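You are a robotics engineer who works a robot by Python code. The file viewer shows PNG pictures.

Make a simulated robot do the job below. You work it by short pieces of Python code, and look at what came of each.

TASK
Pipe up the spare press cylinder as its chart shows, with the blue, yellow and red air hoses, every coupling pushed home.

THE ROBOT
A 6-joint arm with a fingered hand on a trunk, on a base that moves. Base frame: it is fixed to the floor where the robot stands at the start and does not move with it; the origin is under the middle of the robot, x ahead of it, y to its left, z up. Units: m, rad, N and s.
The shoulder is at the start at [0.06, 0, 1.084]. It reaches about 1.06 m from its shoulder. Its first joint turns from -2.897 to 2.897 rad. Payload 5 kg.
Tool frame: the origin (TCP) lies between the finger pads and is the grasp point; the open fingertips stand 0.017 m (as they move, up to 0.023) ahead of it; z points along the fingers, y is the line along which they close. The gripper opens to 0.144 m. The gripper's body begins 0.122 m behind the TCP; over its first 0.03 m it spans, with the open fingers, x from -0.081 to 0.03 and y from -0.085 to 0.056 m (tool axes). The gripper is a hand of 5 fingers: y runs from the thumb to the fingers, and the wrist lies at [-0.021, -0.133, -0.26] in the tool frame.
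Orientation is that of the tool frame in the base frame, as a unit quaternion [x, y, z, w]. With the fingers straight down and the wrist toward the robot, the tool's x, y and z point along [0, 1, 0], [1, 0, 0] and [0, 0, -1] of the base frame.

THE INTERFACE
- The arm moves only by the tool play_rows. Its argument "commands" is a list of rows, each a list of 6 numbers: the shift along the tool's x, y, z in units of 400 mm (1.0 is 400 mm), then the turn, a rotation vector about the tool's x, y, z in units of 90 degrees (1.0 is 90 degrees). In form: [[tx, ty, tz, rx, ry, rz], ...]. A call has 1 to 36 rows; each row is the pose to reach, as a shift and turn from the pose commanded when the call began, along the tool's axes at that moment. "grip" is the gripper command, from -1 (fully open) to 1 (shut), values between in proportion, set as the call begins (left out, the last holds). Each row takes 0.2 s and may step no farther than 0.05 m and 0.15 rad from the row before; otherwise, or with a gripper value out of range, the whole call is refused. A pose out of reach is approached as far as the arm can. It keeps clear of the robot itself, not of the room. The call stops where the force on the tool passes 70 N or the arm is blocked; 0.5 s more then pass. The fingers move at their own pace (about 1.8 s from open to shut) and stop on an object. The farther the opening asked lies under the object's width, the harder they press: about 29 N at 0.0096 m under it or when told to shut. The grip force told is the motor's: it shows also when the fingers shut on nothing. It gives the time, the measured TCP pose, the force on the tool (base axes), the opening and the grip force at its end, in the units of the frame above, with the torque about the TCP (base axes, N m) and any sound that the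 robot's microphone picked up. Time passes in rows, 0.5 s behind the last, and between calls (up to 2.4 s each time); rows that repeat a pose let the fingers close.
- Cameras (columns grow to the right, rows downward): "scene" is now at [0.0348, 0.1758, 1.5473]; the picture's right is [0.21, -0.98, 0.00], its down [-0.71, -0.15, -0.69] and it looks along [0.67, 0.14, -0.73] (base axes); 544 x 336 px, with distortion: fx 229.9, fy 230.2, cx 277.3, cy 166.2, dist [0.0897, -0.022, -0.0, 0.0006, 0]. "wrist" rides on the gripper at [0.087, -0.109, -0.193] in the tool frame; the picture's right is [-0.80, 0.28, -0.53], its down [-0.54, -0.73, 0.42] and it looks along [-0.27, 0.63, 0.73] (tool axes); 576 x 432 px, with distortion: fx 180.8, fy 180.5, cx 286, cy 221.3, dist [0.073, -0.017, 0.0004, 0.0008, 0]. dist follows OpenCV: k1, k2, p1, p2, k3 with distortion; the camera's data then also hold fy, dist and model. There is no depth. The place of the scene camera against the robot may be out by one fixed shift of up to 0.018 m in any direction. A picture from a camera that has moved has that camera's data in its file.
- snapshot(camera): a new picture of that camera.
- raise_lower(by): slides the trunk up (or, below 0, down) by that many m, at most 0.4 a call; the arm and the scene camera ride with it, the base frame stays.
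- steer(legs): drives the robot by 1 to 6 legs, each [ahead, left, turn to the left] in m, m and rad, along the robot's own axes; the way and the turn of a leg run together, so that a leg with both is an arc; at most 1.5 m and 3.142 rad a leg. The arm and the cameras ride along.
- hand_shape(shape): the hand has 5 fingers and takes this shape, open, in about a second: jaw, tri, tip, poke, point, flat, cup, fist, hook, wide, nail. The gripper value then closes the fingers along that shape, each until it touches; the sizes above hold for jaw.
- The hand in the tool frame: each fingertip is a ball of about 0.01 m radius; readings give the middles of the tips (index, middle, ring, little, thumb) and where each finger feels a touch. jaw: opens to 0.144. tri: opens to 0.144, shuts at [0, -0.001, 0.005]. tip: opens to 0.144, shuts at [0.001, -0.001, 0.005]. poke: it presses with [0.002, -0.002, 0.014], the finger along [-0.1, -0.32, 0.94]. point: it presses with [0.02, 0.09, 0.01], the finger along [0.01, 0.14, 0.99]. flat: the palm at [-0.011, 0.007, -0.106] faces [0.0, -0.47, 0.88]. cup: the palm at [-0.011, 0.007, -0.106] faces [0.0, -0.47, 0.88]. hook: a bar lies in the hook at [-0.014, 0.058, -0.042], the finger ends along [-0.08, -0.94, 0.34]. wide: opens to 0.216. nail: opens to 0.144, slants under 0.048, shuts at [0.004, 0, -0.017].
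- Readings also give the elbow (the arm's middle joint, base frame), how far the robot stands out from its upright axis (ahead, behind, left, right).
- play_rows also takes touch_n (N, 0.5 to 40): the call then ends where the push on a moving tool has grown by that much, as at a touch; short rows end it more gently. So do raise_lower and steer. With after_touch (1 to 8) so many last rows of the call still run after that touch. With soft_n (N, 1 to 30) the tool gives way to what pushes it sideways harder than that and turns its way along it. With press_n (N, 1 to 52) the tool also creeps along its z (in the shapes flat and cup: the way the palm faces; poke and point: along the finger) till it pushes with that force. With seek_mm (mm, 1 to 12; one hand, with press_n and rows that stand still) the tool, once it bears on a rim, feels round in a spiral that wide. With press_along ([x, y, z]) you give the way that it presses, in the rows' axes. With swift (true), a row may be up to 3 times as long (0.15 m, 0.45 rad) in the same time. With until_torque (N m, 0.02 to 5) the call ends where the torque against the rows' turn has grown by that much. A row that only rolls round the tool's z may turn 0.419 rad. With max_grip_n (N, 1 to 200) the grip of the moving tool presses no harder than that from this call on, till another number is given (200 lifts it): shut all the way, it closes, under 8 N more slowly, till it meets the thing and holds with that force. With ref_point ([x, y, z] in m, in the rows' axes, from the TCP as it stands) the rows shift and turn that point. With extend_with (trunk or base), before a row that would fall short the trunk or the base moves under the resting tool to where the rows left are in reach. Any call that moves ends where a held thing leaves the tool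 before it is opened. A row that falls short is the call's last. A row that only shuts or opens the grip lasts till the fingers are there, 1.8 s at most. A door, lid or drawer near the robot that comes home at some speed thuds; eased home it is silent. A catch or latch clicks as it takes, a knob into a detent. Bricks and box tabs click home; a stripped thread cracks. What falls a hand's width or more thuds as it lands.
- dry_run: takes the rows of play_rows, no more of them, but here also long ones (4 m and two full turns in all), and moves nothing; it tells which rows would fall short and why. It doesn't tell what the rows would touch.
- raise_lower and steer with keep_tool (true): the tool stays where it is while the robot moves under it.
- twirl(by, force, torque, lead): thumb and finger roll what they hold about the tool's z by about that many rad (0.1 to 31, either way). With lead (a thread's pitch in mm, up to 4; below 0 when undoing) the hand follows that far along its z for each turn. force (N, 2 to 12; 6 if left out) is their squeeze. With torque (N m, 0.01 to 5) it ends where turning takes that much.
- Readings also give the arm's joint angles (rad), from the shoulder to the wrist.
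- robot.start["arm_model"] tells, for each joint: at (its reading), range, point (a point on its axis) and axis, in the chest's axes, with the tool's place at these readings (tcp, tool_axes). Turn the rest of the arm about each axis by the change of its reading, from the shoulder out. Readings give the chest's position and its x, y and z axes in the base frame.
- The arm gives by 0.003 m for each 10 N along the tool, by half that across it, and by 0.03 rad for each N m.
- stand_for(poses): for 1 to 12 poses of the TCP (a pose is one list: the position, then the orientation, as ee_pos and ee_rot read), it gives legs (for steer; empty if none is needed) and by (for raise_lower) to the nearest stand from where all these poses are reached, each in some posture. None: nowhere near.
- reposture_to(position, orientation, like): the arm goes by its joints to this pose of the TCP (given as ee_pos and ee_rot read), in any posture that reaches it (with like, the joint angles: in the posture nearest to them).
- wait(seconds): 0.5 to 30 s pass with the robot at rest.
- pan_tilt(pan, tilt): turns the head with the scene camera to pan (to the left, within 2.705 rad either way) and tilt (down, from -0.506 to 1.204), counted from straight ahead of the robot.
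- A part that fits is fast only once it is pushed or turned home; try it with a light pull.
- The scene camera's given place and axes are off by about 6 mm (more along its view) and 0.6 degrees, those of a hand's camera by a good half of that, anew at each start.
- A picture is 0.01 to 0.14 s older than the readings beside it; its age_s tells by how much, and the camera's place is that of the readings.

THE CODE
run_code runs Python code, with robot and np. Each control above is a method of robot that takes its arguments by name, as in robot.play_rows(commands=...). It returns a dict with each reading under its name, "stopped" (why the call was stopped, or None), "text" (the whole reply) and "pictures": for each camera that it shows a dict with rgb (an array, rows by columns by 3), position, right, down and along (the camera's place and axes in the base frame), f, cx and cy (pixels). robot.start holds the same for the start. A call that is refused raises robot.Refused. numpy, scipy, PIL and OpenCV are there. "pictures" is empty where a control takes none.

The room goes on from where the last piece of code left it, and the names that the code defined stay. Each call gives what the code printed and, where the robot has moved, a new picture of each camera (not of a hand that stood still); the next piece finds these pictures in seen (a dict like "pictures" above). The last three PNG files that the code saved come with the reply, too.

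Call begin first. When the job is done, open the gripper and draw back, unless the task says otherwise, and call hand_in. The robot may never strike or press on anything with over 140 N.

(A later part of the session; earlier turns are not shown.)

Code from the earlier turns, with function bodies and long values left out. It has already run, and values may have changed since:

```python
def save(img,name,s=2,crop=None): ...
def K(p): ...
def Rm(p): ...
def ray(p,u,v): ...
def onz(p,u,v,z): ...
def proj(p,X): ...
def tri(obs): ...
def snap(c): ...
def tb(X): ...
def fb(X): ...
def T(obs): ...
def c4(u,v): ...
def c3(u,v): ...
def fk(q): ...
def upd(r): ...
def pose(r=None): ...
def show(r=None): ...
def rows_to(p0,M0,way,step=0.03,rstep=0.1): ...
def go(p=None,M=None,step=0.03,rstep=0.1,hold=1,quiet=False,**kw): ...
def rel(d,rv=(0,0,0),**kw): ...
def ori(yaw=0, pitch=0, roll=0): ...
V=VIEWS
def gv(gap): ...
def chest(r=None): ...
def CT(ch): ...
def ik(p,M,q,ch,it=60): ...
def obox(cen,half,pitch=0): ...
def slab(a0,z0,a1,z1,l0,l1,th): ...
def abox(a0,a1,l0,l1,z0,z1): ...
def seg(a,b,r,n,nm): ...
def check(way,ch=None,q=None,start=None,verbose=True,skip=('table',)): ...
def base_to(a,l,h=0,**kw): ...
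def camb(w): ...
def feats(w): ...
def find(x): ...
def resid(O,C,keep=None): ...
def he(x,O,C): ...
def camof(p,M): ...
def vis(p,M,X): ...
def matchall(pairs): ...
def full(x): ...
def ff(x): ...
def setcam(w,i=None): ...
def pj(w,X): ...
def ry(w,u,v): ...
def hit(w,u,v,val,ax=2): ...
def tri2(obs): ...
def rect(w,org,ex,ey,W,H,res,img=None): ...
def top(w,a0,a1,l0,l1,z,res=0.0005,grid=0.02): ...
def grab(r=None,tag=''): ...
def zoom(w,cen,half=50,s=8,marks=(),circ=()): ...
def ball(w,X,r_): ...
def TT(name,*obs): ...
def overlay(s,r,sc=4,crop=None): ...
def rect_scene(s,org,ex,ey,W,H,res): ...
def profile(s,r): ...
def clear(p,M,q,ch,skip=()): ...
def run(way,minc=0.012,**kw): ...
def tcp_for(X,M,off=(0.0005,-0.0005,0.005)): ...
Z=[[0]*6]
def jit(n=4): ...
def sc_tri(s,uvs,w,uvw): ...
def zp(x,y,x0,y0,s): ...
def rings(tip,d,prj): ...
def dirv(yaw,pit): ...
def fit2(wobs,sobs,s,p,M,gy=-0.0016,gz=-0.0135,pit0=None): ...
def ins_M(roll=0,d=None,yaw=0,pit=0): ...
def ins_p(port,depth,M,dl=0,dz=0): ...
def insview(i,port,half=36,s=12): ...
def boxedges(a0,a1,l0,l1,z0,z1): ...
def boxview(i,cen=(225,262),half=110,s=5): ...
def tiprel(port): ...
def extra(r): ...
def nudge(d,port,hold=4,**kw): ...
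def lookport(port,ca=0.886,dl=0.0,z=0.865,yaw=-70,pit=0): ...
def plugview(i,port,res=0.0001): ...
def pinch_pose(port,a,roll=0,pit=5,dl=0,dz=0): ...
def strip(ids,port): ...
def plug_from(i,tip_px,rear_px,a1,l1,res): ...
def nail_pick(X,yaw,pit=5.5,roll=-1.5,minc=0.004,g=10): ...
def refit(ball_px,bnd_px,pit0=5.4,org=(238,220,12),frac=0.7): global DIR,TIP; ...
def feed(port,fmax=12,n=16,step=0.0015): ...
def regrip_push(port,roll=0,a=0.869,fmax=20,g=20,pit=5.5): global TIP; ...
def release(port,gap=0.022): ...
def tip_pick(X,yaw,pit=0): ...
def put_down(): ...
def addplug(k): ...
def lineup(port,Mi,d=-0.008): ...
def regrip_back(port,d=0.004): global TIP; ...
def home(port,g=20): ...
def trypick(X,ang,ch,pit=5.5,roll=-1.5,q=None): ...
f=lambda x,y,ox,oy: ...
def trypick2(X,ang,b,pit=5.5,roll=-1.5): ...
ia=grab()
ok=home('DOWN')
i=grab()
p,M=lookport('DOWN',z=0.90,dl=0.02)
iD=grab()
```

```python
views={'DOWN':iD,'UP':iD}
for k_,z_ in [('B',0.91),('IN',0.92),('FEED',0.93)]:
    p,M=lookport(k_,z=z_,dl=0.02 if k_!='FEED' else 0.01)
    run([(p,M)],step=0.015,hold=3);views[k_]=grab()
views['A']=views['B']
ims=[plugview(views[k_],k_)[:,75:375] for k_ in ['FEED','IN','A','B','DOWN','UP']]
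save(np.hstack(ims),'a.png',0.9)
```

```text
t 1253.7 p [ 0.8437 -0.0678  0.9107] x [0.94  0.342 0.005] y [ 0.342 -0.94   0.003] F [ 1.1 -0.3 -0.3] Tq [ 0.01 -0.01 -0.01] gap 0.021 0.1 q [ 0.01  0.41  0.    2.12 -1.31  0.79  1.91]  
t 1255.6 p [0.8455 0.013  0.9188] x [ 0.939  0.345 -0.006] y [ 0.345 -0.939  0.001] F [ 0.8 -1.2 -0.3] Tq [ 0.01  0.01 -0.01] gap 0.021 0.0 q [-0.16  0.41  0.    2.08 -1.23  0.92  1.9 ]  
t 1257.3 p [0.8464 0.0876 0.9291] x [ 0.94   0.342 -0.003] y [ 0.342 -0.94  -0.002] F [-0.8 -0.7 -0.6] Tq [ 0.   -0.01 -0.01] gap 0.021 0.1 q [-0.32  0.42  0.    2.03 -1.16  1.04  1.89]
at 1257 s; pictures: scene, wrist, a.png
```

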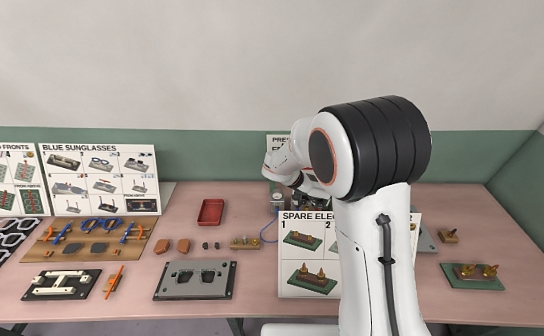

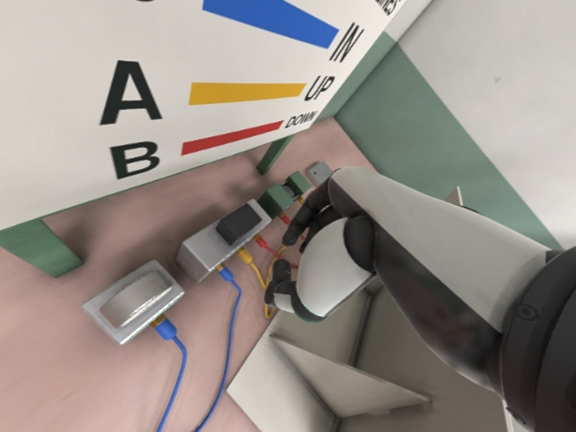

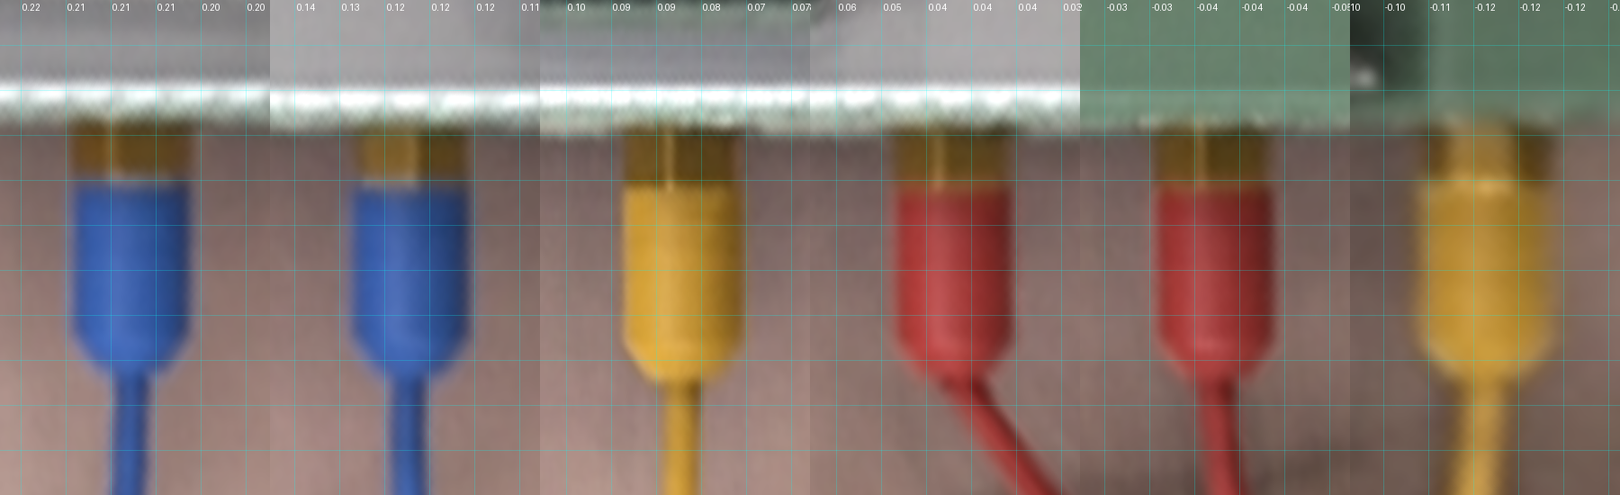

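```python
M=ori(-80,0,0)
way=[(np.array([0.85,0.09,0.99]),M),(np.array([0.85,0.09,1.10]),M),(np.array([0.83,0.05,1.22]),M)]
check(way);run(way,step=0.02,hold=2);iF=grab()
way=[(np.array([0.78,-0.25,1.25]),M)]
run(way,step=0.025,hold=2)
r=upd(robot.play_rows(commands=Z*9,grip=-1));show()
r=upd(robot.wait(seconds=2))
s=snap('scene')
save(s['rgb'][110:320,130:520],'a.png',3.5)
save(V[iF],'b.png',2)
save(robot.start['pictures']['scene'],'c.png',2)
```

```text
[0.85 0.09 0.99] err 0.000 q [-0.33  0.37  0.    1.91 -1.09  1.3   1.78] min|q6| 1.13 worst [(0.046, 'el', 'palm'), (0.06, 'sol', 'index')] end [(0.053, 'air', 'cam'), (0.056, 'el', 'curl')]
[0.85 0.09 1.1 ] err 0.000 q [-0.33  0.22  0.    1.81 -1.12  1.53  1.53] min|q6| 1.34 worst [(0.058, 'el', 'curl'), (0.064, 'air', 'cam')] end [(0.101, 'air', 'index1'), (0.106, 'el', 'curl')]
[0.83 0.05 1.22] err 0.000 q [-0.26  0.06  0.    1.71 -1.19  1.76  1.22] min|q6| 1.57 worst [(0.105, 'air', 'index1'), (0.121, 'el', 'curl')] end [(0.152, 'air', 'index'), (0.167, 'wall', 'cam')]
t 1262.3 p [0.8299 0.0494 1.2203] x [ 0.985  0.174 -0.002] y [ 0.174 -0.985 -0.001] F [-0.1  0.4 -0.3] Tq [-0.01  0.01  0.03] gap 0.021 0.0 q [-0.26  0.06  0.    1.71 -1.19  1.76  1.21]  
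t 1265.9 p [ 0.782  -0.2512  1.2493] x [ 0.985  0.174 -0.002] y [ 0.174 -0.985 -0.001] F [ 0.3 -0.3 -0.5] Tq [-0.03  0.01  0.03] gap 0.021 0.0 q [ 0.42 -0.01  0.    1.72 -0.96  1.31  0.79]  
t 1272.7 p [ 0.782  -0.2512  1.2493] x [ 0.985  0.174 -0.002] y [ 0.174 -0.985 -0.001] F [ 0.  -0.8 -0.5] Tq [ 0.   -0.01 -0.01] gap 0.1391 0.1 q [ 0.42 -0.01  0.    1.72 -0.96  1.31  0.79]
at 1275 s; pictures: scene, wrist, a.png, b.png, c.png
```

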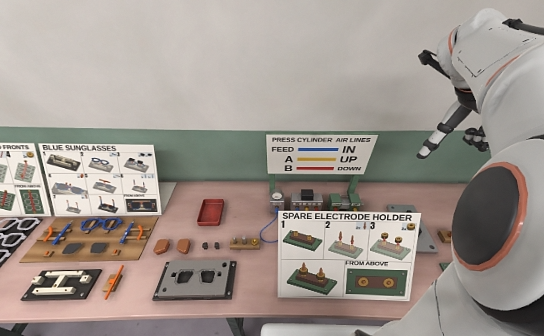

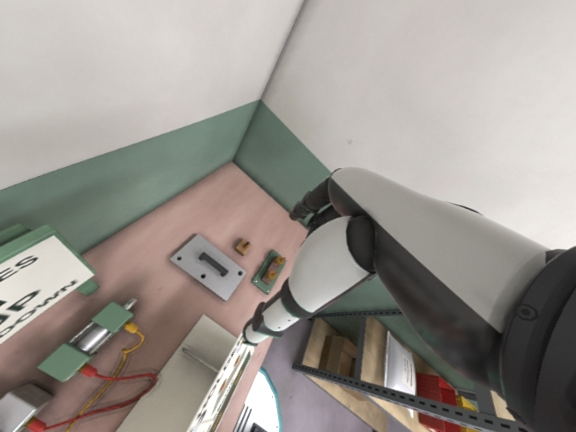

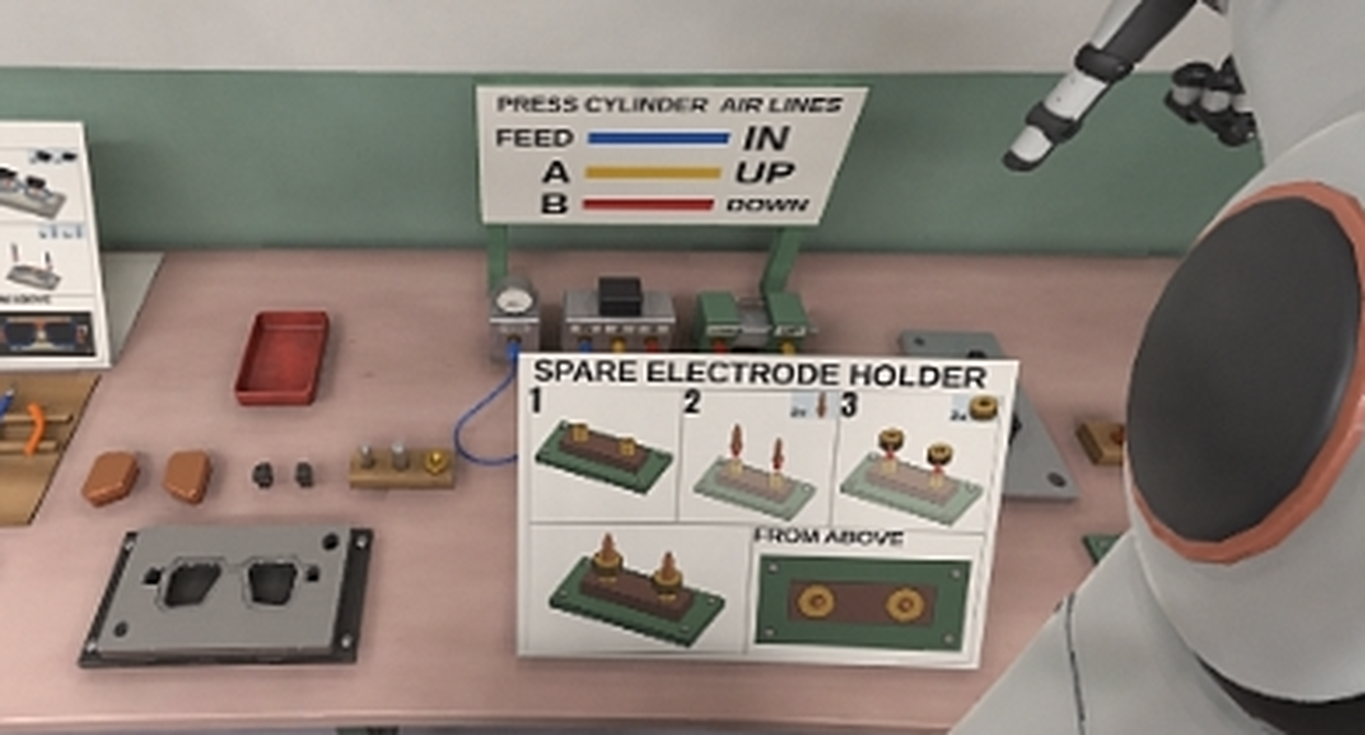

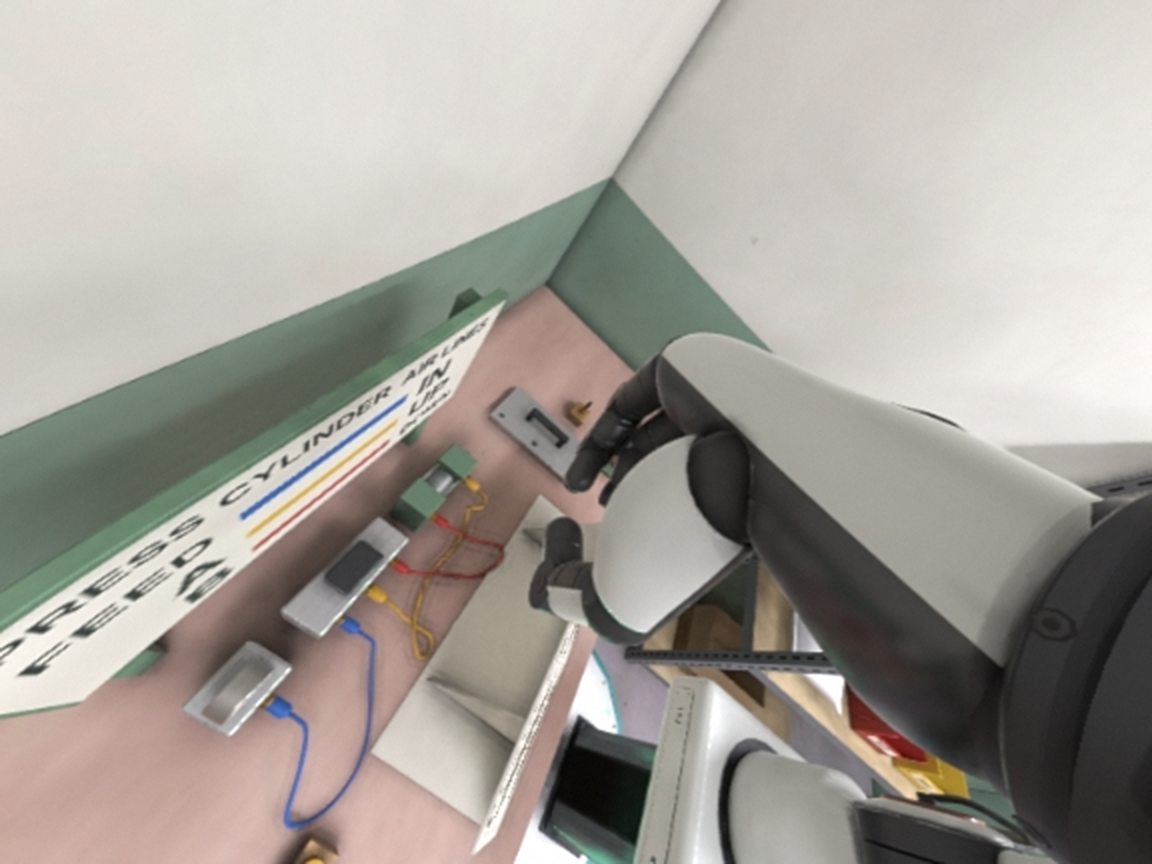

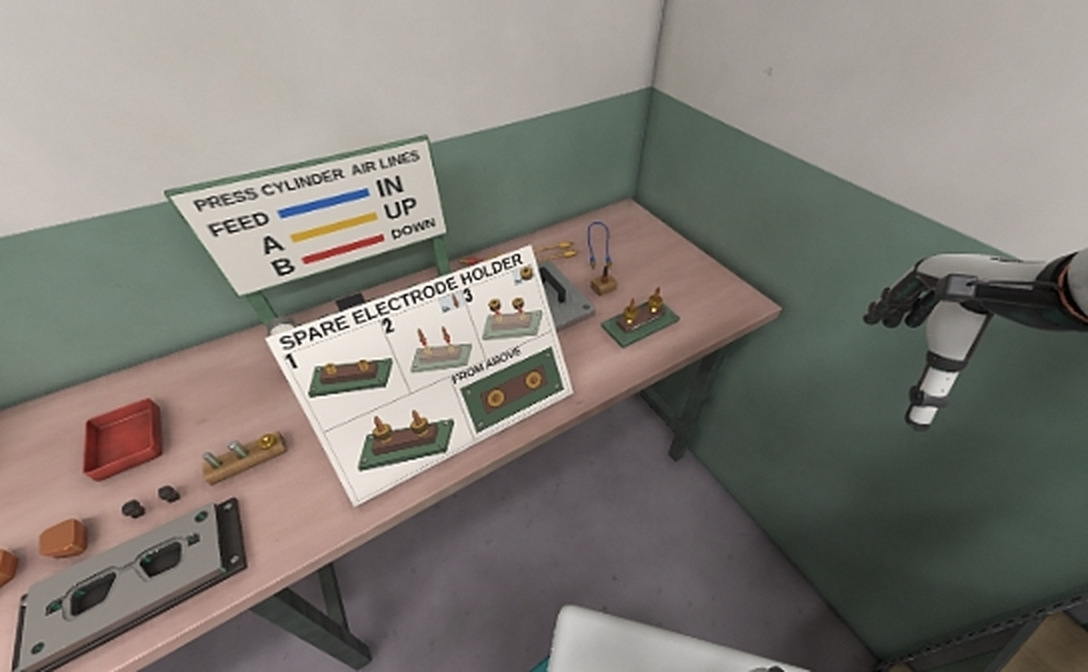

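Request:
hand_in()

```text
Handed in.
```

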